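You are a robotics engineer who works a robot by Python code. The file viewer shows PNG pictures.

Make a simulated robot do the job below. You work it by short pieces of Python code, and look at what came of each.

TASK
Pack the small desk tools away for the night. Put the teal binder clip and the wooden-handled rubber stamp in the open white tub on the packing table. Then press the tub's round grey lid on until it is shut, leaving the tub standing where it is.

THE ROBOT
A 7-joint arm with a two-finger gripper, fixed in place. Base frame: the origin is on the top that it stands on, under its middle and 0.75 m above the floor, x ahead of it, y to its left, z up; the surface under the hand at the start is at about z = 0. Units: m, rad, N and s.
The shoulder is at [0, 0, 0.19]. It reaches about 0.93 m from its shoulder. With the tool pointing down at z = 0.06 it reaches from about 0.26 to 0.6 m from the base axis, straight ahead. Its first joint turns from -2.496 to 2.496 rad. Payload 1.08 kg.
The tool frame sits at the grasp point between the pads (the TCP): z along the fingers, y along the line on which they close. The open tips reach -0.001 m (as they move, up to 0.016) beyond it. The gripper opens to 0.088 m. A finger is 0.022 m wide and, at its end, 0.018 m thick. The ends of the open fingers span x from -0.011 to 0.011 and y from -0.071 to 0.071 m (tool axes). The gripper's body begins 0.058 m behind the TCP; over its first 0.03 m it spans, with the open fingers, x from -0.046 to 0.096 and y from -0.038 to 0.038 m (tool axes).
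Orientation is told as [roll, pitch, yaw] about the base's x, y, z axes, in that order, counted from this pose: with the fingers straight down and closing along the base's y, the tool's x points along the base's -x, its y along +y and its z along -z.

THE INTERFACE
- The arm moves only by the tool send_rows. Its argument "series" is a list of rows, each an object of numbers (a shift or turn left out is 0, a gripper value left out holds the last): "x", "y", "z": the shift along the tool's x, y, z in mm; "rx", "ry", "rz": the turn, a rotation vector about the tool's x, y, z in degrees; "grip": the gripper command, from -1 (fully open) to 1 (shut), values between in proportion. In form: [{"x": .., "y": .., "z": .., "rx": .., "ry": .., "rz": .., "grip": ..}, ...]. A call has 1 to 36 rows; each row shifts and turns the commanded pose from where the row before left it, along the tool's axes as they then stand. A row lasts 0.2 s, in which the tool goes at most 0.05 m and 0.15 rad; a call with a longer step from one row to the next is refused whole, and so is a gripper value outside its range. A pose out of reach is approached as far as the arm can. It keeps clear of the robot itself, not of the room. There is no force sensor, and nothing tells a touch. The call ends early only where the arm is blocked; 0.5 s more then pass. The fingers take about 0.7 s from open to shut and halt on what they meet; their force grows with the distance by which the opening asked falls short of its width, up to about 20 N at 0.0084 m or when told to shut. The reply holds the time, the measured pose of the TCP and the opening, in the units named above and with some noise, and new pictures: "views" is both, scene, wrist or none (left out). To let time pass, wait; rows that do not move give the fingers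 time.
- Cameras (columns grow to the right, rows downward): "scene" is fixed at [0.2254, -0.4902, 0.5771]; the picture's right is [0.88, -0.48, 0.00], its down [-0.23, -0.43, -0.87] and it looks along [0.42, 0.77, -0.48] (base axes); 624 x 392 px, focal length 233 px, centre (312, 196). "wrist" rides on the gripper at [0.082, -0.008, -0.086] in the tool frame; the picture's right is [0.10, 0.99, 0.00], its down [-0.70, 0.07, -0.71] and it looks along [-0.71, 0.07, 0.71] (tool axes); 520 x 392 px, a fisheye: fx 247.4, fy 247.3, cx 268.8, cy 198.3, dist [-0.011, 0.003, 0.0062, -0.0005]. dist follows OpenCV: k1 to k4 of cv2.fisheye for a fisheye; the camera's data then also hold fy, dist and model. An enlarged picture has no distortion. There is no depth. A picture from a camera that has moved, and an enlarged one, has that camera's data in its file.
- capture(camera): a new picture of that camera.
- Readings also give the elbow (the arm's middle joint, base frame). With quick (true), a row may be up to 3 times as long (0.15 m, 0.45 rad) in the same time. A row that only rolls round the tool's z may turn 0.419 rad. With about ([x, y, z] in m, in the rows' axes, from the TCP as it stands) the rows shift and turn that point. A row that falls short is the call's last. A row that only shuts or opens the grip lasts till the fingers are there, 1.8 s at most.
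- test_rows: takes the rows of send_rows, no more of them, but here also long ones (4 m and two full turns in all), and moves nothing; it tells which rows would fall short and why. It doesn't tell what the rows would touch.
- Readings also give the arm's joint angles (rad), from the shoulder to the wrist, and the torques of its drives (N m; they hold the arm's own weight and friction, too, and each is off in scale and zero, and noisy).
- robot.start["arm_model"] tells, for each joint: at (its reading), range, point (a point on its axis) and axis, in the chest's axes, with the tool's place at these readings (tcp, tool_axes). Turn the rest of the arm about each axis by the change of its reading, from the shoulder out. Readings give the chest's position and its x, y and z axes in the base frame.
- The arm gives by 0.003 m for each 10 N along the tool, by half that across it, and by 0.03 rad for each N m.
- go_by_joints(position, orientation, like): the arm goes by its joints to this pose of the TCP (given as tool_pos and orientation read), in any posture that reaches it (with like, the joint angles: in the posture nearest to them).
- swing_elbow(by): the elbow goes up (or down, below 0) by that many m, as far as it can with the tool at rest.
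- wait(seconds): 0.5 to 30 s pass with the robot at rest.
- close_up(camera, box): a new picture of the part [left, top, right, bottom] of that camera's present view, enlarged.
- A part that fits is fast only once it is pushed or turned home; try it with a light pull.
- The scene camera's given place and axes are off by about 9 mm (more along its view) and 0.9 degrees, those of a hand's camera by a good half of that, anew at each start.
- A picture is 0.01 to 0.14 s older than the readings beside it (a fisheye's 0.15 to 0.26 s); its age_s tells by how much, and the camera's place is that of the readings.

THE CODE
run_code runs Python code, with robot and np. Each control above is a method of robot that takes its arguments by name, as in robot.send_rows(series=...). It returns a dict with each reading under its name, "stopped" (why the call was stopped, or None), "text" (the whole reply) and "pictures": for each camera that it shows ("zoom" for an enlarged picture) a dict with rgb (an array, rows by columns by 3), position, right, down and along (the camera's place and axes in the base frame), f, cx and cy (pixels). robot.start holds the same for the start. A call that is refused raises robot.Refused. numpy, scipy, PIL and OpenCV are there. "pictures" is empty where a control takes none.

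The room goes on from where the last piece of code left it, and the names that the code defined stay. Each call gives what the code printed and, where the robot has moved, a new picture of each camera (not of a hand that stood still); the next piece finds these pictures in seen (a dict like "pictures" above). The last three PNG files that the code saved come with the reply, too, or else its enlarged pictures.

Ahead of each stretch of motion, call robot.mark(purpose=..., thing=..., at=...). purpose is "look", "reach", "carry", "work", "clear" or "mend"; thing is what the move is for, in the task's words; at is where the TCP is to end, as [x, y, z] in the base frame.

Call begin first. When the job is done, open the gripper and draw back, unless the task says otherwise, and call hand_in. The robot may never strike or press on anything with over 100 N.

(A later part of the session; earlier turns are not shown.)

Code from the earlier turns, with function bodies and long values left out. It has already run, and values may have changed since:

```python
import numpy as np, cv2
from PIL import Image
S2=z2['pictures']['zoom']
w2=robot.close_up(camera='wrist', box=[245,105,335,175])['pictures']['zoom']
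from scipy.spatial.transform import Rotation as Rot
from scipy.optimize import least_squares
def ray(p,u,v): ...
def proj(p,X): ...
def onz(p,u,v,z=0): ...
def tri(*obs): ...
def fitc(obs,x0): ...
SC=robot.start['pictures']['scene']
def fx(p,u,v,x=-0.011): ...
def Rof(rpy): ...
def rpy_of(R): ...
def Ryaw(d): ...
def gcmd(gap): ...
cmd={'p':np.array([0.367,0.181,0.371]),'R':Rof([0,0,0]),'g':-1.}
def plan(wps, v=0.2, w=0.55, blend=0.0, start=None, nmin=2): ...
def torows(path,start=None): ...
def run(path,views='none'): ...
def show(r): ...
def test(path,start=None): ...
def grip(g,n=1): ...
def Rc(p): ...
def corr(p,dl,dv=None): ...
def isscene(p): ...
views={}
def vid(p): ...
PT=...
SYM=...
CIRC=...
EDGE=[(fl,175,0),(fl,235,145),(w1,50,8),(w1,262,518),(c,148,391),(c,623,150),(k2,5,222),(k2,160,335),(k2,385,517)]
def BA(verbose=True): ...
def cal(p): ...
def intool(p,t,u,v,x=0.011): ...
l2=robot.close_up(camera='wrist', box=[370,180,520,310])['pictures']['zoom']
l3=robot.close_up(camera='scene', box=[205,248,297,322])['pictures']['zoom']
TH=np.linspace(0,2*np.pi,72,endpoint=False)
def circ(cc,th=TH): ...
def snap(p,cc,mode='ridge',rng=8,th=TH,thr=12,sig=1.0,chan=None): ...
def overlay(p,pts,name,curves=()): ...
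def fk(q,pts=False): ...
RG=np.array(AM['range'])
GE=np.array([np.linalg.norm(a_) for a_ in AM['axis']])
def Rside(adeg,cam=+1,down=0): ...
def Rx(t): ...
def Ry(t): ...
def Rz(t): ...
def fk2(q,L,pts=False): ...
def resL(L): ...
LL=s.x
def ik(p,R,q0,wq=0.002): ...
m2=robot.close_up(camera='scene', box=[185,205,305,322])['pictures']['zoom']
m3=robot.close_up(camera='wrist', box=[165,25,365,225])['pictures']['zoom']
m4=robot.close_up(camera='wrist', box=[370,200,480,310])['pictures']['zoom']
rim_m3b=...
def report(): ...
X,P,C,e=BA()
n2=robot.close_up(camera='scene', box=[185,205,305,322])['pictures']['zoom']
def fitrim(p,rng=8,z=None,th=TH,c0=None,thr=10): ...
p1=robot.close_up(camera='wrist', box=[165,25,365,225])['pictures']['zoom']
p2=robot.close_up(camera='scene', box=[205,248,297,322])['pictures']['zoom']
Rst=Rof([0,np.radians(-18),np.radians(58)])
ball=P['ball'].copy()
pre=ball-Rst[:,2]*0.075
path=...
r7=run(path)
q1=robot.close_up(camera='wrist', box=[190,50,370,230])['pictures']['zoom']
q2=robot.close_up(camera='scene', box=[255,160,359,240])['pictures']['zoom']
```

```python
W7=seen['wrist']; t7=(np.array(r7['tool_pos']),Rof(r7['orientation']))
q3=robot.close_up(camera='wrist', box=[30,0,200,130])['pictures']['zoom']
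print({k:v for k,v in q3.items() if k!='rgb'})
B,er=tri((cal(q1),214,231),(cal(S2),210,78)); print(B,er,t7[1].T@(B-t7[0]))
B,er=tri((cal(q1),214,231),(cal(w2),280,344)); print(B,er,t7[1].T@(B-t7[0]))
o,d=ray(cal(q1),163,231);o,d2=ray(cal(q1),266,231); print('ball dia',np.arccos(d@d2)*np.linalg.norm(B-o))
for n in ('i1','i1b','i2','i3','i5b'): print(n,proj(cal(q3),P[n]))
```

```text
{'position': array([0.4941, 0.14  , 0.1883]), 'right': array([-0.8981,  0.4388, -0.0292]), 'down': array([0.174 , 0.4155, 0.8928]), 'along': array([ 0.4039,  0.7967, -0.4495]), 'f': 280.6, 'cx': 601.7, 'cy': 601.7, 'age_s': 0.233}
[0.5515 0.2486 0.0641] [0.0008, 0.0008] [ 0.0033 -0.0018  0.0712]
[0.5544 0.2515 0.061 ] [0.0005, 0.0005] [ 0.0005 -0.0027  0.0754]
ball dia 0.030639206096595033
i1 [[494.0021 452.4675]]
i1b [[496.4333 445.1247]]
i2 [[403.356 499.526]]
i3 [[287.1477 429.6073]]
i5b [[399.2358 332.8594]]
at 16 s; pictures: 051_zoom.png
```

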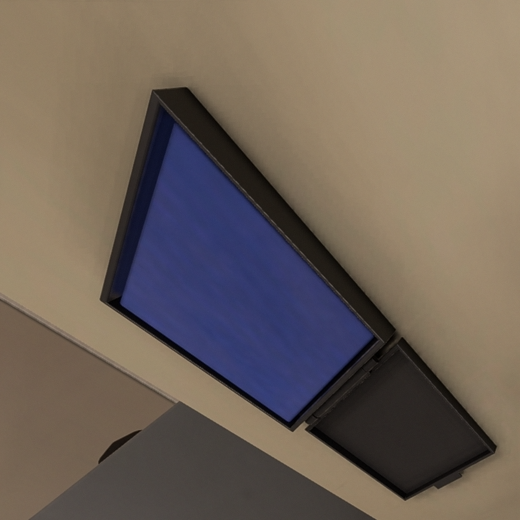

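```python
def BA(verbose=True,sv=(0.0008,0.003)):
    names=list(PT); cn=list(CIRC)
    for n in names:
        for p,u,v in PT[n][0]:
            if not isscene(p): vid(p)
    for n in cn:
        for p,_ in CIRC[n][0]:
            if not isscene(p): vid(p)
    nv=len(views)
    x0=np.concatenate([np.zeros(12+6*nv)]+[tri(*PT[n][0])[0] for n in names]+[CIRC[n][1] for n in cn]+[[-0.148,0.0]]+[[0.011,0.05,-0.02] for s in SYM])
    def unpack(x):
        i=12+6*nv; P={n:x[i+3*j:i+3*j+3] for j,n in enumerate(names)}; i+=3*len(names)
        C={n:x[i+4*j:i+4*j+4] for j,n in enumerate(cn)}; i+=4*len(cn)
        return P,C,x[i:i+2],x[i+2:].reshape(-1,3)
    def res(x):
        P,C,e,S=unpack(x); cache={}
        def cp(p):
            if id(p) not in cache:
                cache[id(p)]=corr(p,x[:6]) if isscene(p) else corr(p,x[6:12],x[12+6*vid(p):18+6*vid(p)])
            return cache[id(p)]
        def ang(q,u,v,X):
            o,d=ray(q,u,v); w=X-o; w=w/np.linalg.norm(w); return np.cross(d,w)/0.0015
        r=[x[:2]/0.004,x[2:3]/0.009,x[3:6]/0.01,x[6:8]/0.0025,x[8:9]/0.005,x[9:12]/0.006]
        for k in range(nv): r+= [x[12+6*k:15+6*k]/sv[0],x[15+6*k:18+6*k]/sv[1]]
        for n in names:
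            for p,u,v in PT[n][0]: r.append(ang(cp(p),u,v,P[n]))
            if PT[n][1] is not None: r.append([(P[n][2]-PT[n][1])/0.0005])
        for n in cn:
            cc=C[n]
            for p,pts in CIRC[n][0]:
                q=cp(p)
                for u,v in pts:
                    X=onz(q,u,v,cc[2]); r.append([(np.hypot(*(X[:2]-cc[:2]))-cc[3])/((0.002 if n.startswith('rim') else 0.005)*max(0.3,np.linalg.norm(X-q['position'])))])
        for p,u,v in EDGE:
            X=onz(cp(p),u,v,-0.001); r.append([(X[1]-e[0]-e[1]*(X[0]-0.45))/0.002])
        for (L,Rr,(tp,tR),xk),s in zip(SYM,S):
            r.append(ang(corr(L[0],x[6:12]),L[1],L[2],tp+tR@(s*[1,-1,1]))/4); r.append(ang(corr(Rr[0],x[6:12]),Rr[1],Rr[2],tp+tR@s)/4)
            r.append([(s[0]-xk)/0.0015])
        return np.concatenate(r)
    s=least_squares(res,x0,loss='soft_l1'); P,C,e,S=unpack(s.x)
    J=s.jac; sd=np.sqrt(np.diag(np.linalg.pinv(J.T@J))); Ps,Cs,es,_=unpack(sd)
    if verbose:
        print('rms',np.sqrt(np.mean(s.fun**2)),'max',np.abs(s.fun).max()); print('scene',s.x[:6],'wrist',s.x[6:12],'sd',sd[6:12])
        for n in ('ball','i1'): print(n,P[n],Ps[n])
        for n in C: print(n,C[n],Cs[n])
        print('edge',e,es); print(S); print(s.x[12:12+6*nv].reshape(-1,6))
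    return s.x,P,C,e
SYM=[s for s in SYM if s[3]]
for n,o in [('i1',(q3,495,453)),('i1b',(q3,497,446)),('i2',(q3,405,500)),('i3',(q3,293,431)),('i4',(q3,100,299)),('i5b',(q3,401,335)),('ball',(q1,214,231))]: PT[n][0].append(o)
PT['i6']=([(S2,399,215),(l2,21,232),(q3,153,89)],None); PT['i6b']=([(S2,397,230),(l2,10,205),(q3,187,87)],0)
CIRC['rim'][0][-1]=(m3,rim_m3b[1:])
CIRC['rim2']=[[(p2,snap(p2,C['rim'])[::4]),(p1,[(82,320),(100,243),(150,186),(215,158),(280,155),(350,173),(415,217),(452,280),(458,340),(440,400),(345,473),(280,484),(220,480),(170,461)])],[.292,-.022,.1,.056]]
X,P,C,e=BA()
k=vid(q1); Bv=tri((corr(q1,X[6:12],X[12+6*k:18+6*k]),214,231),(cal(S2),210,78))[0]
print('ball in tool', t7[1].T@(P['ball']-X[12+6*k:15+6*k]-t7[0]))
```

```text
rms 0.5572366422675818 max 2.8043553581774914
scene [-0.0005 -0.0016  0.012   0.0003 -0.0019 -0.0006] wrist [ 0.0039  0.0048 -0.0047  0.003  -0.0102 -0.0043] sd [0.0005 0.0011 0.0009 0.0028 0.0033 0.0026]
ball [0.5546 0.2529 0.0612] [0.0013 0.0012 0.0015]
i1 [0.6266 0.2221 0.008 ] [0.0015 0.0011 0.0009]
lidtop [ 0.4505 -0.0816  0.0095  0.0592] [0.0013 0.0015 0.0015 0.0007]
rim [ 0.294  -0.02    0.0997  0.0557] [0.0011 0.0008 0.0011 0.0003]
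lidbot [ 0.4506 -0.0816  0.0024  0.0607] [0.0015 0.0014 0.0026 0.0014]
rim2 [ 0.2939 -0.021   0.0994  0.0561] [0.0012 0.0016 0.0021 0.0005]
edge [-0.1477 -0.0007] [0.0014 0.0061]
[[ 0.0097  0.0591 -0.0061]
 [ 0.0107  0.0723 -0.0191]
 [ 0.0112  0.054  -0.0016]
 [ 0.0112  0.0389 -0.0497]]
[[ 0.0002  0.0003  0.      0.0015 -0.0012  0.0017]
 [-0.0004  0.0001  0.0003  0.0015 -0.001   0.0036]
 [ 0.0004  0.0002 -0.0004 -0.0021  0.0014  0.0003]
 [ 0.0021  0.0002  0.0002 -0.0013 -0.001  -0.0059]
 [-0.0004 -0.0002  0.002  -0.0003 -0.     -0.0021]
 [-0.0009 -0.0009 -0.0019 -0.002   0.0031 -0.0007]]
ball in tool [-0.0005 -0.0024  0.0776]
at 16 s; pictures: none, as the robot has not moved
```

```python
goal=cmd['p']+Rst@np.array([0,-0.0025,0.0735])
print(goal)
path=plan([(goal,None,None)],v=0.1)
run(path)
r8=grip(1.0)
s1=robot.close_up(camera='wrist', box=[170,60,370,260])['pictures']['zoom']
s2=robot.close_up(camera='scene', box=[255,160,359,240])['pictures']['zoom']
```

```text
[0.5542 0.2506 0.0641]
stopped None pos [0.5552, 0.2502, 0.0643] rpy [0.004, -0.316, 1.013] gap 0.0475 | cmd [0.5542 0.2506 0.0641] [ 0.     -0.3142  1.0123]
  q [-0.787, 0.483, 0.309, 0.115, 0.202, 0.335, -0.942] tau [-0.07, -9.82, -0.63, -2.46, 0.19, -0.07, -0.09]
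stopped None pos [0.5554, 0.2498, 0.0646] rpy [0.004, -0.317, 1.013] gap 0.0245 | cmd [0.5542 0.2506 0.0641] [ 0.     -0.3142  1.0123]
  q [-0.787, 0.483, 0.311, 0.117, 0.201, 0.333, -0.942] tau [0.06, -3.65, -0.78, 0.31, 0.08, -0.14, -0.03]
at 18 s; pictures: scene, wrist, 054_zoom.png, 055_zoom.png
```

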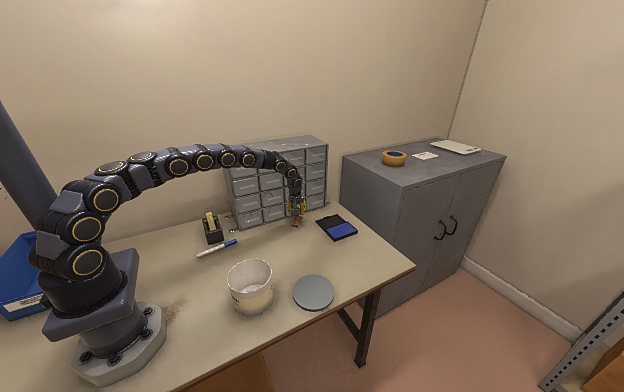

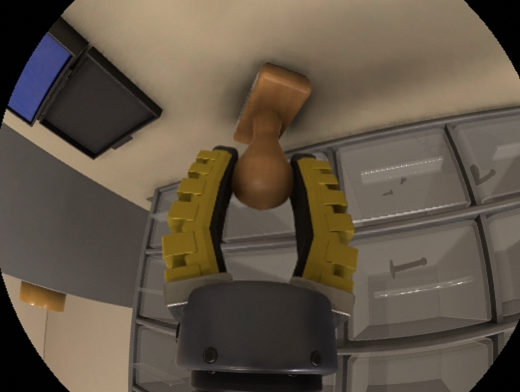

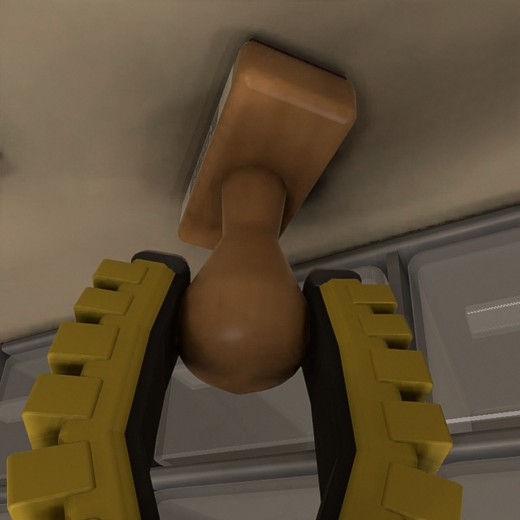

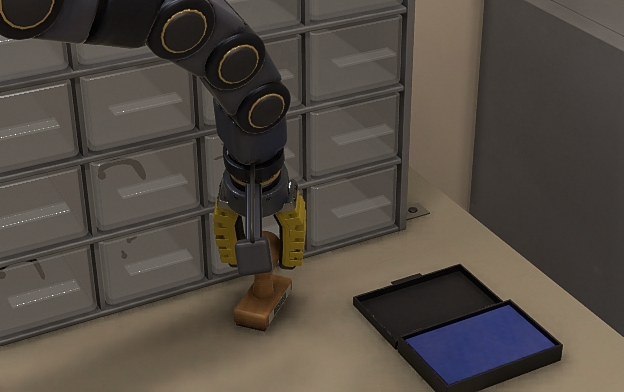

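```python
Rpl=Ryaw(4)
path=plan([(cmd['p']+[-0.006,-0.012,0.06],None,None),([0.47,0.14,0.185],Rof([0,np.radians(-12),np.radians(42)]),None),([0.3105,-0.022,0.185],Rpl,None)],v=0.2,blend=0.035)
test(path+[(np.array([0.3105,-0.022,0.077]),Rpl,1)])
robot.mark(purpose='carry',thing='wooden-handled rubber stamp',at=[0.3105,-0.022,0.077])
r9=run(path)
u1=robot.close_up(camera='wrist', box=[170,30,370,230])['pictures']['zoom']
u2=robot.close_up(camera='scene', box=[190,205,320,322])['pictures']['zoom']
```

```text
every row is in reach
stopped None pos [0.3107, -0.0226, 0.1854] rpy [-0.001, -0.001, 0.065] gap 0.0 | cmd [ 0.3105 -0.022   0.185 ] [0.     0.     0.0698]
  q [0.035, 0.108, 0.148, 0.564, -0.508, 0.202, 0.229] tau [-0.41, -5.65, -0.64, -1.53, -0.09, 0.1, -0.08]
at 21 s; pictures: scene, wrist, 059_zoom.png, 060_zoom.png
```

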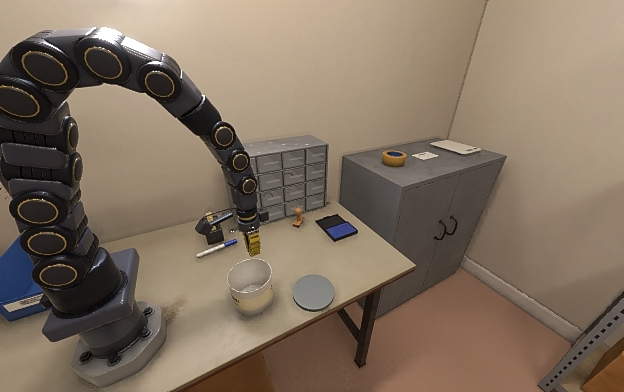

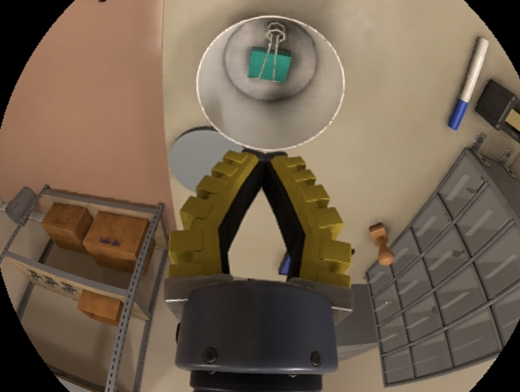

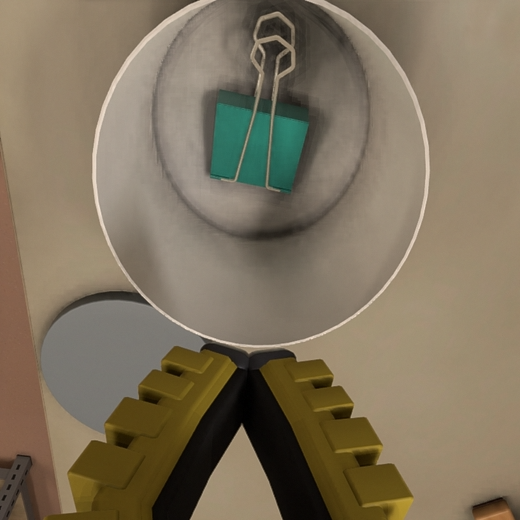

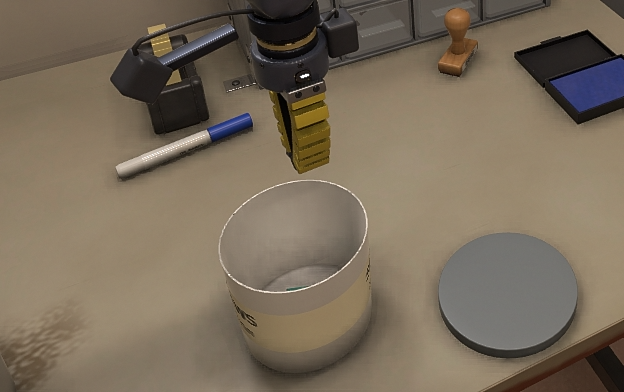

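```python
W9=seen['wrist']; t8=(np.array(r8['tool_pos']),Rof(r8['orientation'])); t9=(np.array(r9['tool_pos']),Rof(r9['orientation']))
v1=robot.close_up(camera='scene', box=[265,195,369,275])['pictures']['zoom']
v2=robot.close_up(camera='wrist', box=[345,205,420,280])['pictures']['zoom']
o,d=ray(cal(s1),243,328); _,d1=ray(cal(s1),179,328); _,d2=ray(cal(s1),307,328); ang=np.arccos(d1@d2)
for D in (0.030,0.031,0.032): print('ball by size',t8[1].T@(o+d*(D/2/np.sin(ang/2))-t8[0]))
for u,v in [(135,255),(188,265),(176,266),(124,433),(306,278),(358,272),(320,285),(357,447)]: print('grip',u,v,intool(s1,t8,u,v))
for u,v in [(203,346),(248,356),(236,368),(163,347),(295,353),(260,370),(153,515),(332,515),(70,472),(413,497)]: print('shut',u,v,intool(u1,t9,u,v))
Image.fromarray(np.hstack([q2['rgb'][150:350,170:350],s2['rgb'][150:350,170:350]])).resize((1260,700),Image.BICUBIC).save('o1.png')
Image.fromarray(np.hstack([S2['rgb'][30:190,140:290],v1['rgb'][30:190,140:290]])).resize((1200,640),Image.BICUBIC).save('o2.png')
Image.fromarray(v2['rgb']).save('o3.png')
```

```text
ball by size [-0.0021  0.0002  0.002 ]
ball by size [-0.0049  0.0003  0.0052]
ball by size [-0.0076  0.0005  0.0084]
grip 135 255 [ 0.011  -0.0254  0.0087]
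grip 188 265 [ 0.011  -0.0134  0.0067]
grip 176 266 [ 0.011  -0.0159  0.0059]
grip 124 433 [ 0.011  -0.0187 -0.041 ]
grip 306 278 [0.011  0.0132 0.0058]
grip 358 272 [0.011  0.0257 0.0101]
grip 320 285 [0.011  0.0163 0.0036]
grip 357 447 [ 0.011   0.0192 -0.0405]
shut 203 346 [ 0.011  -0.0126  0.0101]
shut 248 356 [ 0.011  -0.0015  0.0076]
shut 236 368 [ 0.011  -0.0042  0.0023]
shut 163 347 [ 0.011  -0.0221  0.0082]
shut 295 353 [0.011  0.0103 0.0107]
shut 260 370 [0.011  0.0015 0.0024]
shut 153 515 [ 0.011  -0.0169 -0.0417]
shut 332 515 [ 0.011   0.0147 -0.0391]
shut 70 472 [ 0.011  -0.0331 -0.0334]
shut 413 497 [ 0.011   0.0309 -0.0335]
at 21 s; pictures: o1.png, o2.png, o3.png
```

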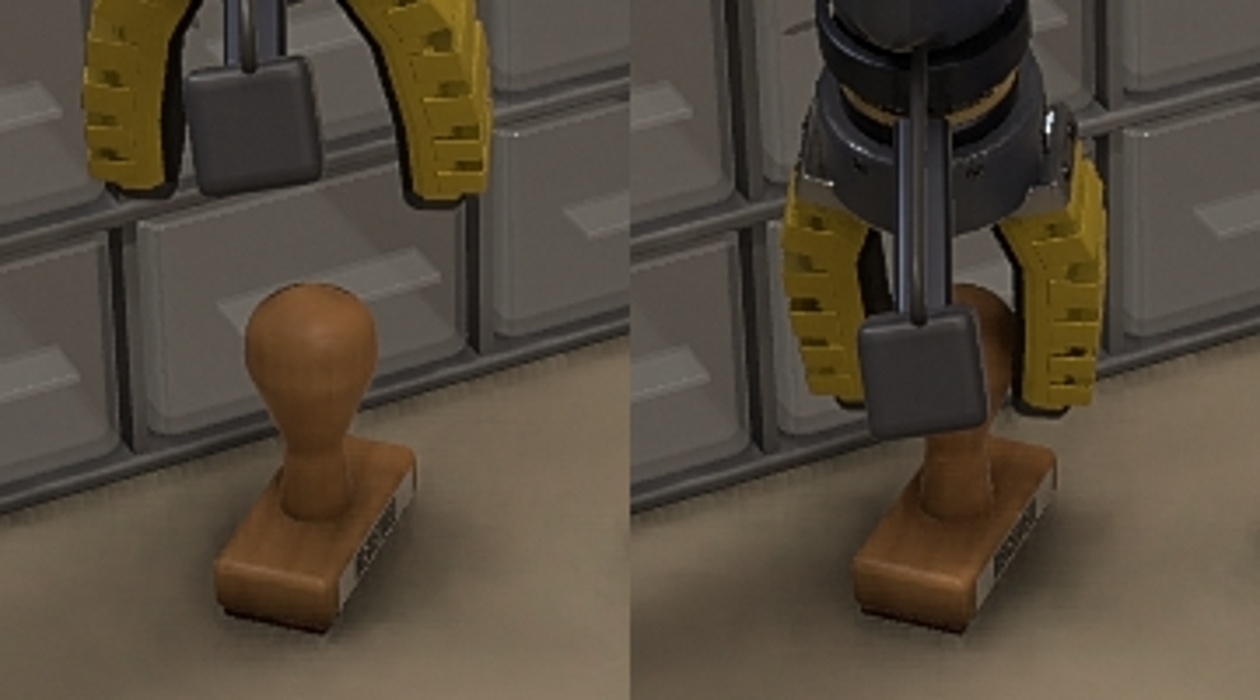

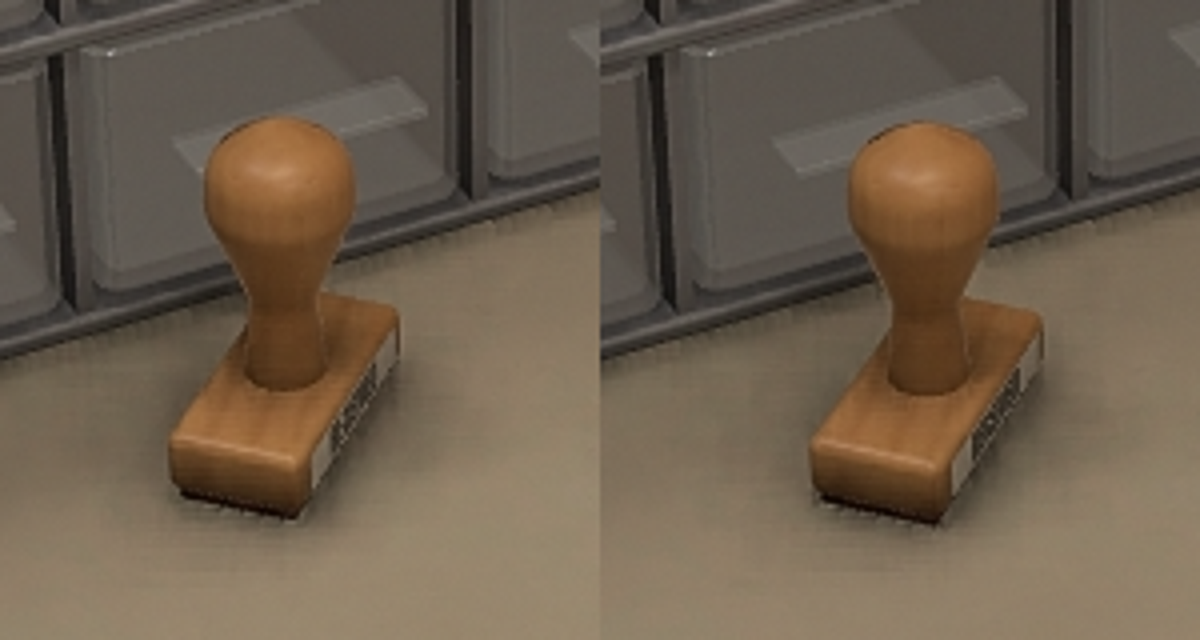

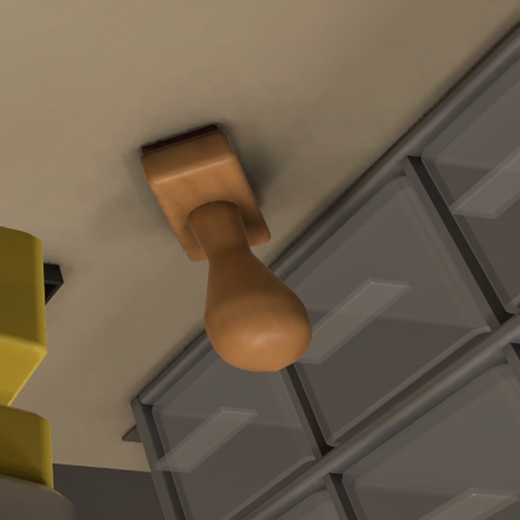

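```python
B2,er=tri((cal(v1),140+(924-600)/4,30+197/4),(cal(v2),259,322)); B1,er1=tri((cal(S2),140+280/4,30+191/4),(cal(m4),129,279)); print(B2,er,B1,er1)
ball=P['ball']+np.array([0.0037,-0.0028,0])
Rst=Rof([0,np.radians(-18),np.radians(66)])
pre=ball-Rst[:,2]*0.055
path=plan([(pre-Rst[:,2]*0.05,Rst,gcmd(0.042)),(pre,None,None)],v=0.2,blend=0.03)
test(path+[(ball+Rst[:,2]*0.012,Rst,0)])
robot.mark(purpose='mend',thing='wooden-handled rubber stamp',at=[float(x) for x in ball+Rst[:,2]*0.012])
r10=run(path)
q1b=robot.close_up(camera='wrist', box=[190,50,370,230])['pictures']['zoom']
q2b=robot.close_up(camera='scene', box=[255,160,359,240])['pictures']['zoom']
```

```text
[0.5582 0.2405 0.0641] [0.0015, 0.0015] [0.5565 0.2598 0.0578] [0.0008, 0.0008]
every row is in reach
stopped None pos [0.5514, 0.2341, 0.113] rpy [-0.004, -0.312, 1.153] gap 0.0437 | cmd [0.5514 0.2345 0.1135] [ 0.     -0.3142  1.1519]
  q [-0.817, 0.445, 0.356, 0.112, 0.127, 0.38, -1.089] tau [-0.2, -9.51, -1.01, -2.64, 0.13, -0.02, -0.04]
at 24 s; pictures: scene, wrist, 066_zoom.png, 067_zoom.png
```

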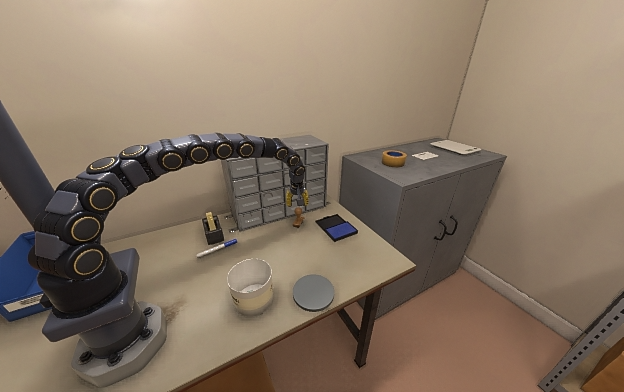

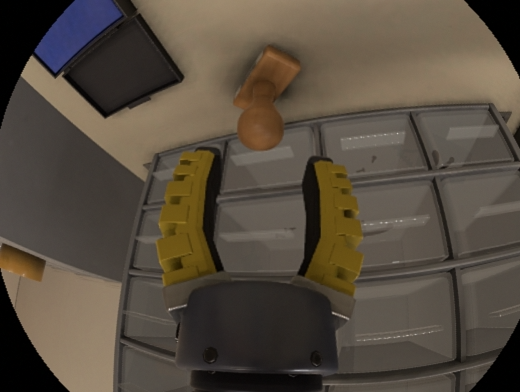

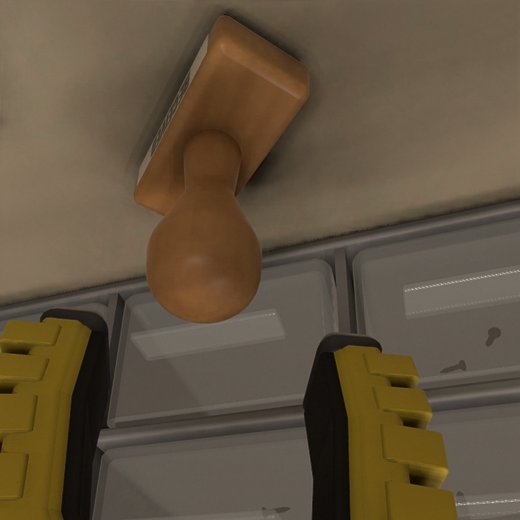

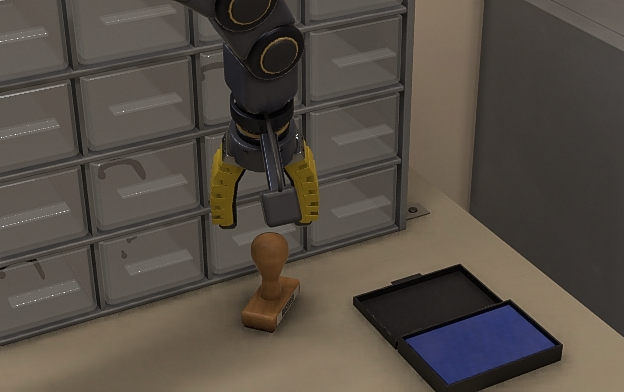

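```python
t10=(np.array(r10['tool_pos']),Rof(r10['orientation']))
for p,t,u,v,uu in [(q1,t7,214,231,51.5),(q1b,t10,204,265,57.5),(s1,t8,243,328,64)]:
    o,d=ray(cal(p),u,v); _,d1=ray(cal(p),u-uu,v); _,d2=ray(cal(p),u+uu,v); ang=np.arccos(d1@d2)
    Bz=onz(cal(p),u,v,0.0615); print('by z',Bz,t[1].T@(Bz-t[0]),'dia',2*np.sin(ang/2)*np.linalg.norm(Bz-o))
B,er=tri((cal(q1b),204,265),(cal(q2b),269,251)); print(B,er,t10[1].T@(B-t10[0]))
print([onz(cal(q1b),u,v,z) for u,v,z in [(212,45,0.017),(305,100,0.017),(136,200,0.017),(222,15,0.003),(309,72,0.003)]])
```

```text
by z [0.5537 0.2511 0.0615] [ 0.001  -0.0022  0.0747] dia 0.030455392330139833
by z [0.5622 0.2474 0.0615] [ 0.     -0.0043  0.0541] dia 0.03141946828563343
by z [0.5581 0.2548 0.0615] [-0.0044  0.0003  0.0047] dia 0.03084872849673128
[0.5629 0.2512 0.058 ] [0.0009, 0.0009] [-0.0025 -0.0034  0.0586]
[array([0.5512, 0.2165, 0.017 ]), array([0.5313, 0.2382, 0.017 ]), array([0.5926, 0.2557, 0.017 ]), array([0.5494, 0.2172, 0.003 ]), array([0.5301, 0.2392, 0.003 ])]
at 24 s; pictures: none, as the robot has not moved
```

```python
g0=cmd['p']+Rst@np.array([-0.002,-0.004,0.022]); goal=cmd['p']+Rst@np.array([-0.002,-0.004,0.068])
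print(goal)
run(plan([(g0,None,None),(goal,None,None)],v=0.09,blend=0.01))
r11=grip(1.0)
s1b=robot.close_up(camera='wrist', box=[160,60,380,280])['pictures']['zoom']
s2b=robot.close_up(camera='scene', box=[265,180,343,240])['pictures']['zoom']
```

```text
[0.5643 0.2538 0.0495]
stopped None pos [0.5639, 0.2531, 0.0477] rpy [-0.002, -0.312, 1.153] gap 0.0437 | cmd [0.5643 0.2538 0.0495] [ 0.     -0.3142  1.1519]
  q [-0.757, 0.534, 0.29, 0.058, 0.3, 0.384, -1.073] tau [-0.32, -10.16, 0.0, -2.5, 0.18, -0.02, -0.1]
stopped None pos [0.5638, 0.2531, 0.0475] rpy [-0.002, -0.312, 1.153] gap 0.0207 | cmd [0.5643 0.2538 0.0495] [ 0.     -0.3142  1.1519]
  q [-0.757, 0.534, 0.29, 0.058, 0.3, 0.384, -1.073] tau [-0.1, -10.36, -0.22, -3.15, 0.25, -0.12, -0.04]
at 27 s; pictures: scene, wrist, 071_zoom.png, 072_zoom.png
```

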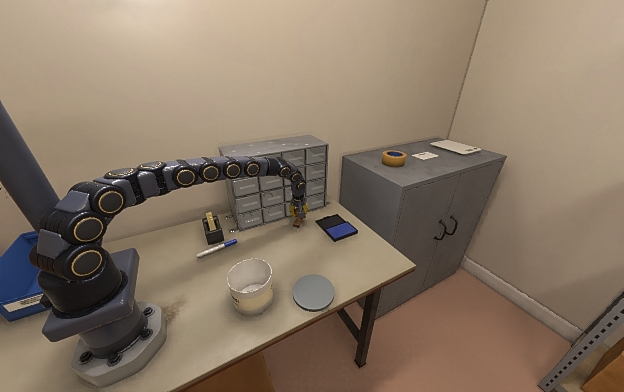

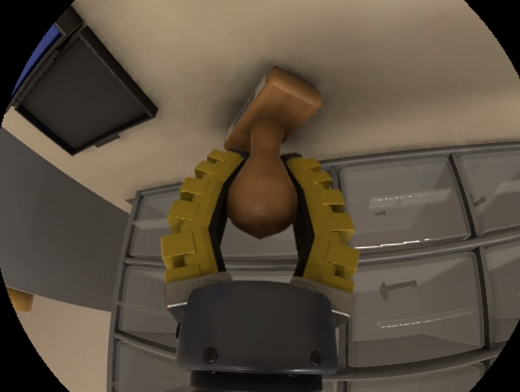

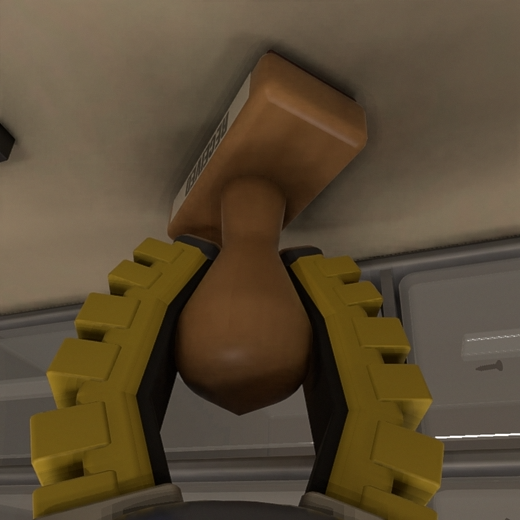

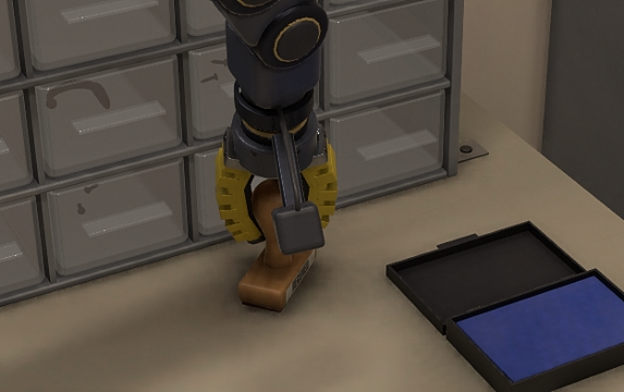

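```python
Rpl=Ryaw(8)
path=plan([(cmd['p']+[-0.005,-0.014,0.06],None,None),([0.47,0.14,0.17],Rof([0,np.radians(-12),np.radians(48)]),None),([0.309,-0.021,0.17],Rpl,None)],v=0.17,blend=0.035)
test(path+[(np.array([0.309,-0.021,0.059]),Rpl,1)])
robot.mark(purpose='carry',thing='wooden-handled rubber stamp',at=[0.309,-0.021,0.06])
r12=run(path)
u1b=robot.close_up(camera='wrist', box=[160,20,380,240])['pictures']['zoom']
u2b=robot.close_up(camera='scene', box=[190,205,320,322])['pictures']['zoom']
```

```text
every row is in reach
stopped None pos [0.3084, -0.0221, 0.168] rpy [0.003, 0.002, 0.139] gap 0.0201 | cmd [ 0.309 -0.021  0.17 ] [0.     0.     0.1396]
  q [0.017, 0.122, 0.234, 0.569, -0.799, 0.208, 0.363] tau [-0.57, -6.08, -0.87, -1.18, 0.05, 0.11, 0.0]
at 30 s; pictures: scene, wrist, 076_zoom.png, 077_zoom.png
```

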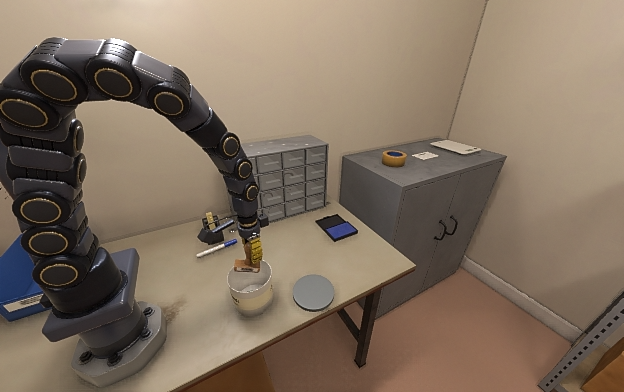

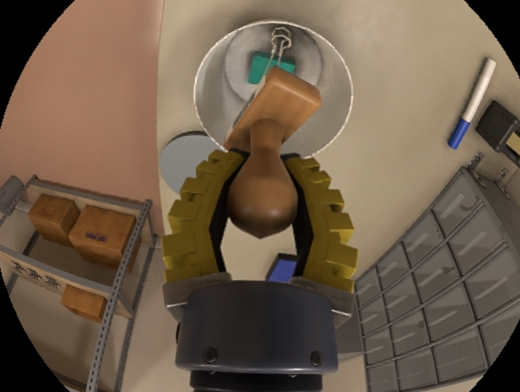

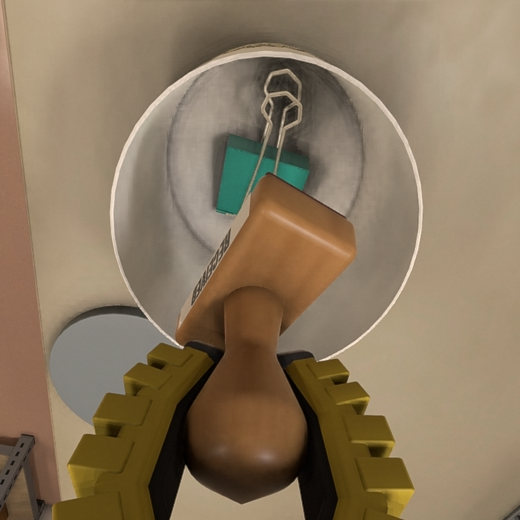

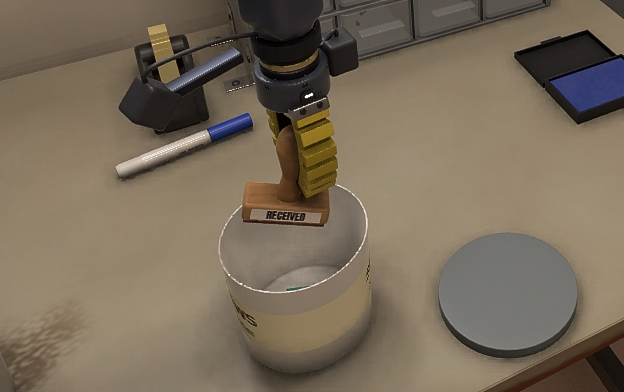

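```python
t12=(np.array(r12['tool_pos']),Rof(r12['orientation']))
A,er=tri((cal(u2b),244,221),(cal(u1b),269,174)); print(A,er,t12[1].T@(A-t12[0]))
A2,er=tri((cal(u2b),327,203),(cal(u1b),181,340)); print(A2,er,t12[1].T@(A2-t12[0]))
A3,er=tri((cal(u2b),243,199),(cal(u1b),262,204)); print(A3,er,t12[1].T@(A3-t12[0]))
print(fitrim(u2b,c0=C['rim2']),fitrim(u1b,rng=12,thr=5,c0=C['rim2']),fitrim(u1,rng=12,thr=5,c0=C['rim2']))
print('clip',[onz(cal(u1),u,v,z) for u,v,z in [(210,177,0.005),(293,192,0.005),(217,102,0.019),(310,123,0.019)]])
```

```text
[ 0.2595 -0.028   0.135 ] [0.0003, 0.0003] [0.0491 0.0009 0.0331]
[ 0.316  -0.0436  0.1373] [0.0017, 0.0017] [-0.0046 -0.0224  0.0307]
[ 0.2613 -0.0295  0.1568] [0.0005, 0.0005] [ 0.0477 -0.0008  0.0113]
(array([ 0.2937, -0.0213,  0.056 ]), 57) (array([ 0.2938, -0.0197,  0.0561]), 63) (array([ 0.2936, -0.0231,  0.0561]), 63)
clip [array([ 0.316 , -0.0456,  0.005 ]), array([ 0.3159, -0.0027,  0.005 ]), array([ 0.2809, -0.045 ,  0.019 ]), array([ 0.2818, -0.003 ,  0.019 ])]
at 30 s; pictures: none, as the robot has not moved
```

```python
r13=run(plan([([0.3105,-0.021,0.061],None,None)],v=0.08))
robot.mark(purpose='clear',thing='wooden-handled rubber stamp',at=[0.309,-0.021,0.14])
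r14=grip(gcmd(0.036))
u1c=robot.close_up(camera='wrist', box=[100,20,440,360])['pictures']['zoom']
u2c=robot.close_up(camera='scene', box=[190,205,320,322])['pictures']['zoom']
print(fitrim(u2c,c0=C['rim2']))
```

```text
stopped None pos [0.3094, -0.0195, 0.0604] rpy [0.001, 0.002, 0.139] gap 0.0202 | cmd [ 0.3105 -0.021   0.061 ] [0.     0.     0.1396]
  q [0.052, 0.244, 0.065, 0.576, -0.75, 0.047, 0.466] tau [-0.22, -2.98, -0.07, 2.57, 0.02, 0.6, -0.04]
stopped None pos [0.3096, -0.0199, 0.0602] rpy [0.001, 0.002, 0.139] gap 0.0379 | cmd [ 0.3105 -0.021   0.061 ] [0.     0.     0.1396]
  q [0.052, 0.246, 0.063, 0.576, -0.749, 0.045, 0.468] tau [0.12, -6.14, -0.49, -0.35, 0.04, 0.07, 0.01]
(array([ 0.2932, -0.0213,  0.0562]), 56)
at 33 s; pictures: scene, wrist, 081_zoom.png, 082_zoom.png
```

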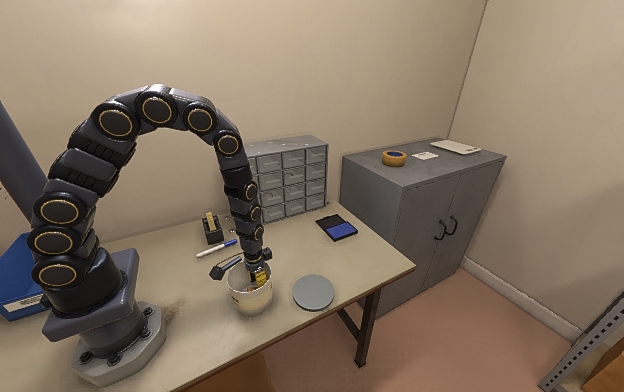

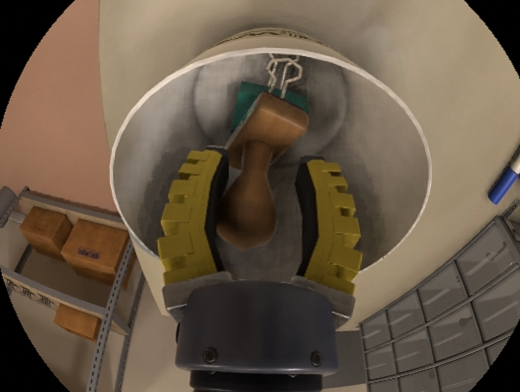

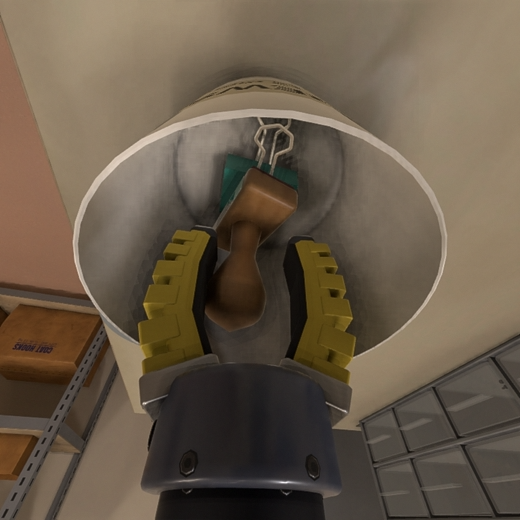

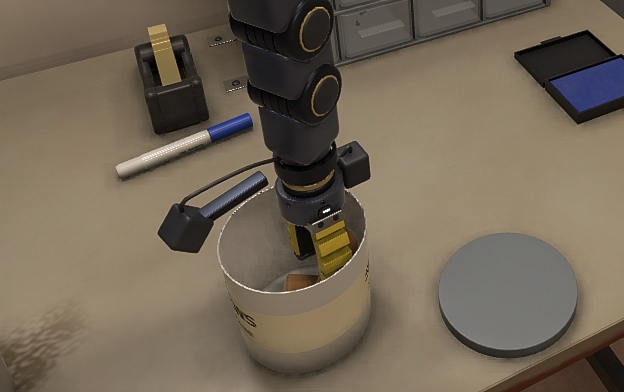

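```python
def marg(q): return np.min(np.minimum(q-RG[:,0],RG[:,1]-q)*GE)
def ikm(p,R,q0):
    mid=RG.mean(1); half=(RG[:,1]-RG[:,0])/2
    def f(q):
        T,TR=fk2(q,LL); return np.concatenate([T-p,0.2*Rot.from_matrix(TR@R.T).as_rotvec(),0.003*((q-mid)/half)**4])
    s=least_squares(f,np.clip(q0,RG[:,0]+1e-3,RG[:,1]-1e-3),bounds=(RG[:,0],RG[:,1])); return s.x,np.linalg.norm(s.fun[:6])
qs=np.array([0.9,0.6,0.06,0.23,1.29,0.57,-1.22])
for xl in (0.43,0.41,0.39):
  for a_ in (15,25,35):
    s_=''
    for dn in (0,8):
        R=Rside(a_,-1,dn); p=np.array([xl,-0.127,0.005])-R[:,2]*0.057
        q,er=ikm(p,R,qs); s_+=f'  dn{dn} err {er:.4f} m {marg(q):.2f} {q.round(2)}'
    print(xl,a_,s_)
for a_ in (5,15,25,35):
    for dn in (0,-10,-20):
        R=Rside(a_,-1,dn); p=np.array([0.2935,-0.021,0.108])-Rside(a_,-1,0)[:,2]*0.072
        q,er=ikm(p,R,qs); print('tub',a_,dn,round(er,4),round(marg(q),2),q.round(2), fk2(q,LL,True)[2][[8,10,12]].round(2).tolist())
```

```text
0.43 15   dn0 err 0.0305 m 0.00 [ 0.84  0.65  0.05  0.1   1.08  0.65 -0.91]  dn8 err 0.0111 m 0.00 [ 0.83  0.65  0.05  0.08  1.03  0.65 -0.86]
0.43 25   dn0 err 0.0110 m 0.00 [ 0.88  0.65  0.05  0.13  1.15  0.63 -0.99]  dn8 err 0.0002 m 0.08 [ 0.99  0.62 -0.03  0.15  1.08  0.58 -0.96]
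0.43 35   dn0 err 0.0002 m 0.05 [ 1.04  0.63 -0.03  0.19  1.22  0.57 -1.12]  dn8 err 0.0001 m 0.20 [ 1.05  0.58 -0.05  0.24  1.2   0.52 -1.16]
0.41 15   dn0 err 0.0244 m 0.00 [ 0.87  0.65  0.05  0.11  1.05  0.66 -0.95]  dn8 err 0.0044 m 0.00 [ 0.86  0.65  0.04  0.09  1.    0.66 -0.89]
0.41 25   dn0 err 0.0059 m 0.00 [ 0.91  0.65  0.05  0.14  1.11  0.63 -1.03]  dn8 err 0.0001 m 0.12 [ 1.04  0.61 -0.04  0.18  1.05  0.58 -1.03]
0.41 35   dn0 err 0.0001 m 0.07 [ 1.09  0.62 -0.04  0.21  1.19  0.57 -1.17]  dn8 err 0.0001 m 0.23 [ 1.09  0.57 -0.06  0.26  1.17  0.52 -1.21]
0.39 15   dn0 err 0.0186 m 0.00 [ 0.9   0.65  0.05  0.11  1.01  0.67 -0.98]  dn8 err 0.0003 m 0.01 [ 1.01  0.64 -0.03  0.1   0.95  0.64 -0.92]
0.39 25   dn0 err 0.0012 m 0.00 [ 0.97  0.65  0.03  0.15  1.07  0.64 -1.06]  dn8 err 0.0001 m 0.15 [ 1.09  0.6  -0.06  0.2   1.02  0.57 -1.08]
0.39 35   dn0 err 0.0001 m 0.09 [ 1.14  0.61 -0.05  0.23  1.15  0.57 -1.22]  dn8 err 0.0001 m 0.25 [ 1.14  0.56 -0.06  0.28  1.14  0.52 -1.26]
tub 5 0 0.0001 0.22 [ 0.96  0.48 -0.03  0.34  0.78  0.61 -1.34] [[0.22, -0.3, 0.29], [0.25, -0.33, 0.19], [0.27, -0.27, 0.11]]
tub 5 -10 0.0001 0.08 [ 1.25  0.53 -0.23  0.29  0.96  0.66 -1.25] [[0.21, -0.31, 0.25], [0.24, -0.33, 0.15], [0.27, -0.26, 0.08]]
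tub 5 -20 0.0005 0.0 [ 1.57  0.62 -0.39  0.22  1.02  0.68 -1.01] [[0.17, -0.31, 0.2], [0.22, -0.33, 0.1], [0.27, -0.26, 0.05]]
tub 15 0 0.0 0.37 [ 0.88  0.47  0.14  0.39  0.68  0.56 -1.42] [[0.19, -0.31, 0.3], [0.2, -0.33, 0.19], [0.23, -0.26, 0.11]]
tub 15 -10 0.0001 0.19 [ 1.08  0.51 -0.05  0.36  0.88  0.62 -1.44] [[0.19, -0.31, 0.26], [0.2, -0.33, 0.15], [0.23, -0.26, 0.08]]
tub 15 -20 0.0001 0.06 [ 1.39  0.57 -0.27  0.31  1.05  0.66 -1.34] [[0.17, -0.31, 0.22], [0.19, -0.33, 0.11], [0.23, -0.25, 0.05]]
tub 25 0 0.0 0.54 [ 0.86  0.45  0.28  0.44  0.58  0.5  -1.48] [[0.14, -0.32, 0.29], [0.15, -0.31, 0.18], [0.19, -0.24, 0.11]]
tub 25 -10 0.0 0.32 [ 0.97  0.5   0.14  0.41  0.76  0.58 -1.56] [[0.15, -0.32, 0.26], [0.15, -0.32, 0.15], [0.19, -0.24, 0.08]]
tub 25 -20 0.0001 0.14 [ 1.27  0.55 -0.13  0.38  1.01  0.63 -1.56] [[0.15, -0.32, 0.22], [0.16, -0.31, 0.11], [0.19, -0.24, 0.05]]
tub 35 0 0.0 0.58 [ 0.98  0.45  0.33  0.49  0.58  0.44 -1.58] [[0.09, -0.32, 0.28], [0.1, -0.29, 0.17], [0.15, -0.22, 0.11]]
tub 35 -10 0.0 0.44 [ 0.95  0.5   0.29  0.45  0.65  0.53 -1.65] [[0.1, -0.32, 0.25], [0.11, -0.3, 0.14], [0.15, -0.22, 0.08]]
tub 35 -20 0.0001 0.24 [ 1.13  0.55  0.06  0.42  0.89  0.6  -1.74] [[0.13, -0.32, 0.21], [0.12, -0.3, 0.1], [0.16, -0.21, 0.05]]
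at 33 s; pictures: none, as the robot has not moved
```

```python
r15=run(plan([([0.305,-0.0225,0.085],None,None),([0.305,-0.022,0.135],None,None)],v=0.11,blend=0.015))
x1=robot.close_up(camera='wrist', box=[165,25,375,235])['pictures']['zoom']
x2=robot.close_up(camera='scene', box=[205,240,345,328])['pictures']['zoom']
print(fitrim(x2,c0=C['rim2']))
```

```text
stopped None pos [0.3031, -0.0193, 0.1336] rpy [0.001, 0.002, 0.139] gap 0.0379 | cmd [ 0.305 -0.022  0.135] [0.     0.     0.1396]
  q [0.04, 0.155, 0.162, 0.585, -0.763, 0.143, 0.386] tau [0.2, -5.58, -0.47, -0.95, -0.09, 0.03, -0.08]
(array([ 0.2929, -0.0212,  0.056 ]), 61)
at 35 s; pictures: scene, wrist, 085_zoom.png, 086_zoom.png
```

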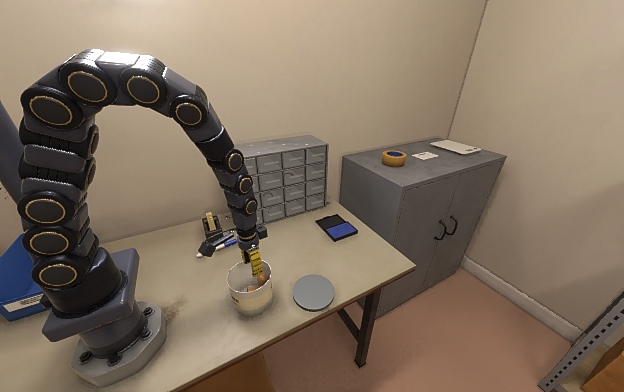

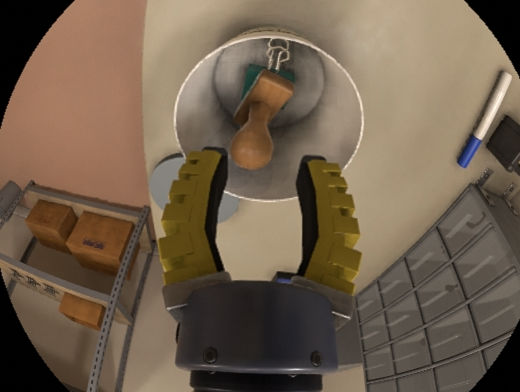

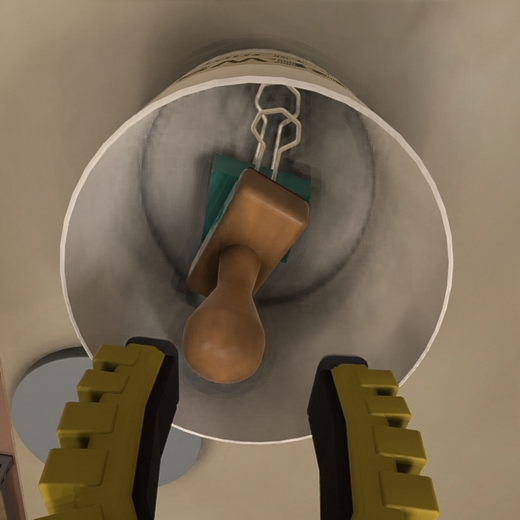

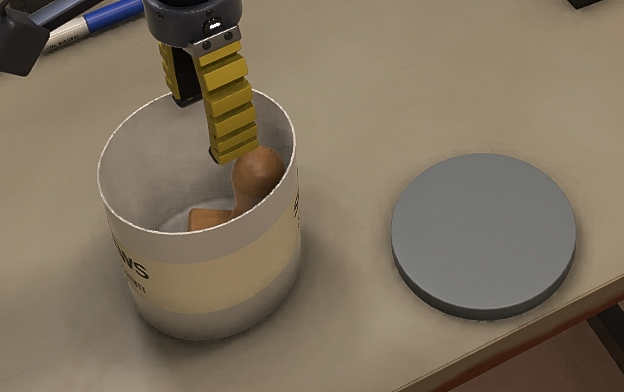

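```python
print('knob',tri((cal(x1),224,343),(cal(x2),259,171)))
lid0=np.array([0.4505,-0.0816]); lid1=np.array([0.402,-0.128]); dv=(lid1-lid0)/np.linalg.norm(lid1-lid0); yawp=np.degrees(np.arctan2(-dv[1],-dv[0])); print(dv,yawp)
st=lid0-dv*0.079
path=plan([([0.41,-0.024,0.135],Ryaw(28),None),([*st,0.075],Ryaw(yawp),None),([*st,0.019],None,None)],v=0.17,blend=0.03)
test(path)
robot.mark(purpose='reach',thing='round grey lid',at=[float(st[0]),float(st[1]),0.019])
r16=run(path)
y1=robot.close_up(camera='wrist', box=[130,0,410,230])['pictures']['zoom']
y2=robot.close_up(camera='scene', box=[262,235,378,328])['pictures']['zoom']
```

```text
knob (array([ 0.3258, -0.0255,  0.0718]), [0.0006, 0.0006])
[-0.7226 -0.6913] 43.732333999916676
every row is in reach
stopped None pos [0.507, -0.0277, 0.0175] rpy [0.005, 0.006, 0.754] gap 0.0379 | cmd [ 0.5076 -0.027   0.019 ] [0.     0.     0.7633]
  q [-0.492, 0.449, 0.408, 0.195, -0.201, 0.319, -0.951] tau [-0.14, -8.32, -0.95, -1.96, -0.17, 0.08, -0.01]
at 37 s; pictures: scene, wrist, 090_zoom.png, 091_zoom.png
```

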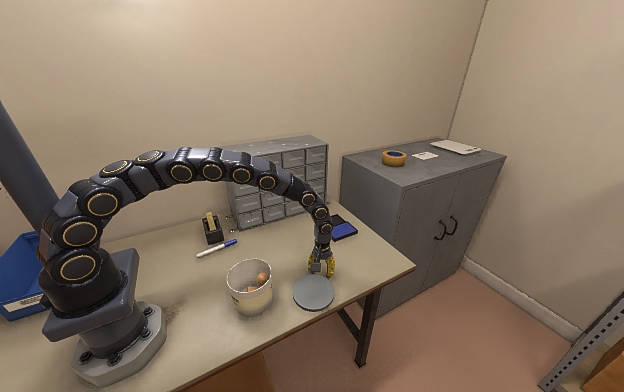

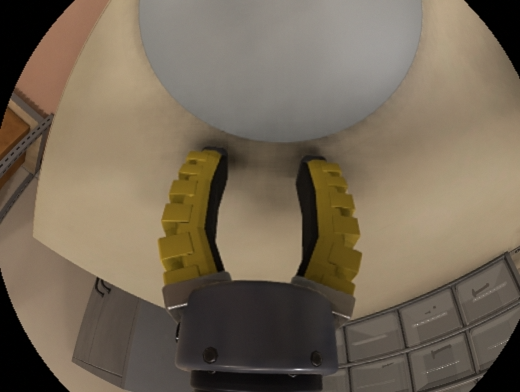

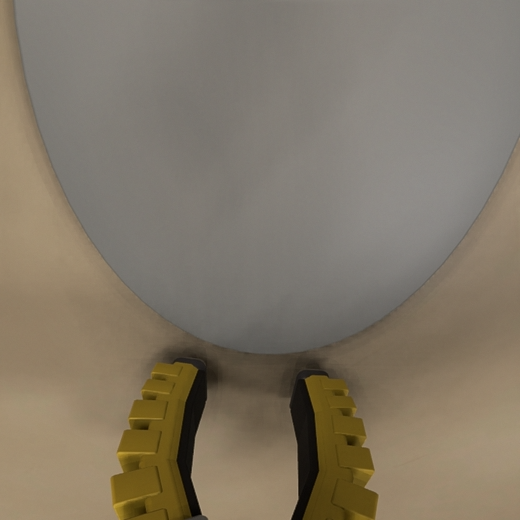

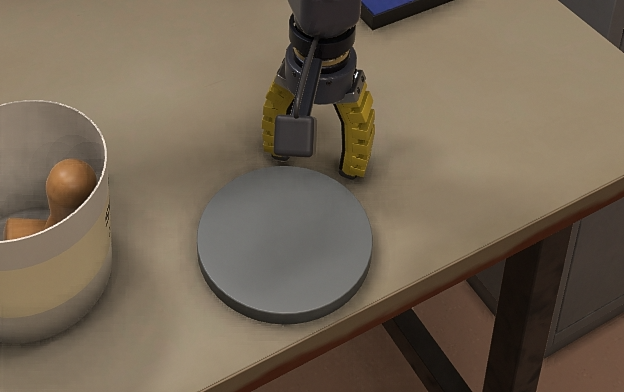

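```python
W16=seen['wrist']; t16=(np.array(r16['tool_pos']),Rof(r16['orientation']))
BR=[-1,0,1.]
def fitlid(p,c0,z=0.0095,th=TH,rng=14,thr=4,mode='down',Rfix=None):
    c0=np.array([c0[0],c0[1],z,0.0595]); pts=snap(p,c0,mode=mode,rng=rng,th=th,thr=thr,chan=BR)
    Q=np.array([onz(cal(p),u,v,z)[:2] for u,v in pts])
    f=(lambda x:np.linalg.norm(Q-x[:2],axis=1)-x[2]) if Rfix is None else (lambda x:np.append(np.linalg.norm(Q-x[:2],axis=1)-x[2],10*(x[2]-Rfix)))
    s=least_squares(f,[c0[0],c0[1],0.0595],loss='cauchy',f_scale=0.0005); return s.x,pts
x_,pts=fitlid(W16,lid0); print(x_,len(pts),t16[1].T@(np.array([*x_[:2],0.01])-t16[0]))
x_,pts2=fitlid(y1,lid0); print(x_,len(pts2),t16[1].T@(np.array([*x_[:2],0.01])-t16[0]))
x_,pts3=fitlid(y2,lid0,th=np.radians(np.arange(-30,150,6)),rng=5); print('scene',x_,len(pts3))
print('edge',[onz(cal(W16),u,v,-0.001) for u,v in [(96,30),(55,135),(34,237)]],[onz(cal(y2),u,v,-0.001) for u,v in [(197,390),(400,287),(622,175)]])
overlay(W16,pts,'o1.png',[np.array([[x,-0.1477,-0.001] for x in np.arange(0.3,0.8,0.01)])]); overlay(y2,pts3,'o2.png',[np.array([[x,-0.1477,-0.001] for x in np.arange(0.3,0.8,0.01)]),circ([*lid0,0,0.0598])])
```

```text
[ 0.451  -0.0803  0.0582] 41 [ 0.0767 -0.      0.008 ]
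[ 0.4511 -0.0802  0.0582] 37 [ 0.0766 -0.      0.008 ]
scene [ 0.4506 -0.0812  0.0597] 30
edge [array([ 0.5131, -0.1432, -0.001 ]), array([ 0.5935, -0.1411, -0.001 ]), array([ 0.7934, -0.1448, -0.001 ])] [array([ 0.3555, -0.1462, -0.001 ]), array([ 0.5017, -0.1464, -0.001 ]), array([ 0.7   , -0.1472, -0.001 ])]
at 37 s; pictures: o1.png, o2.png
```

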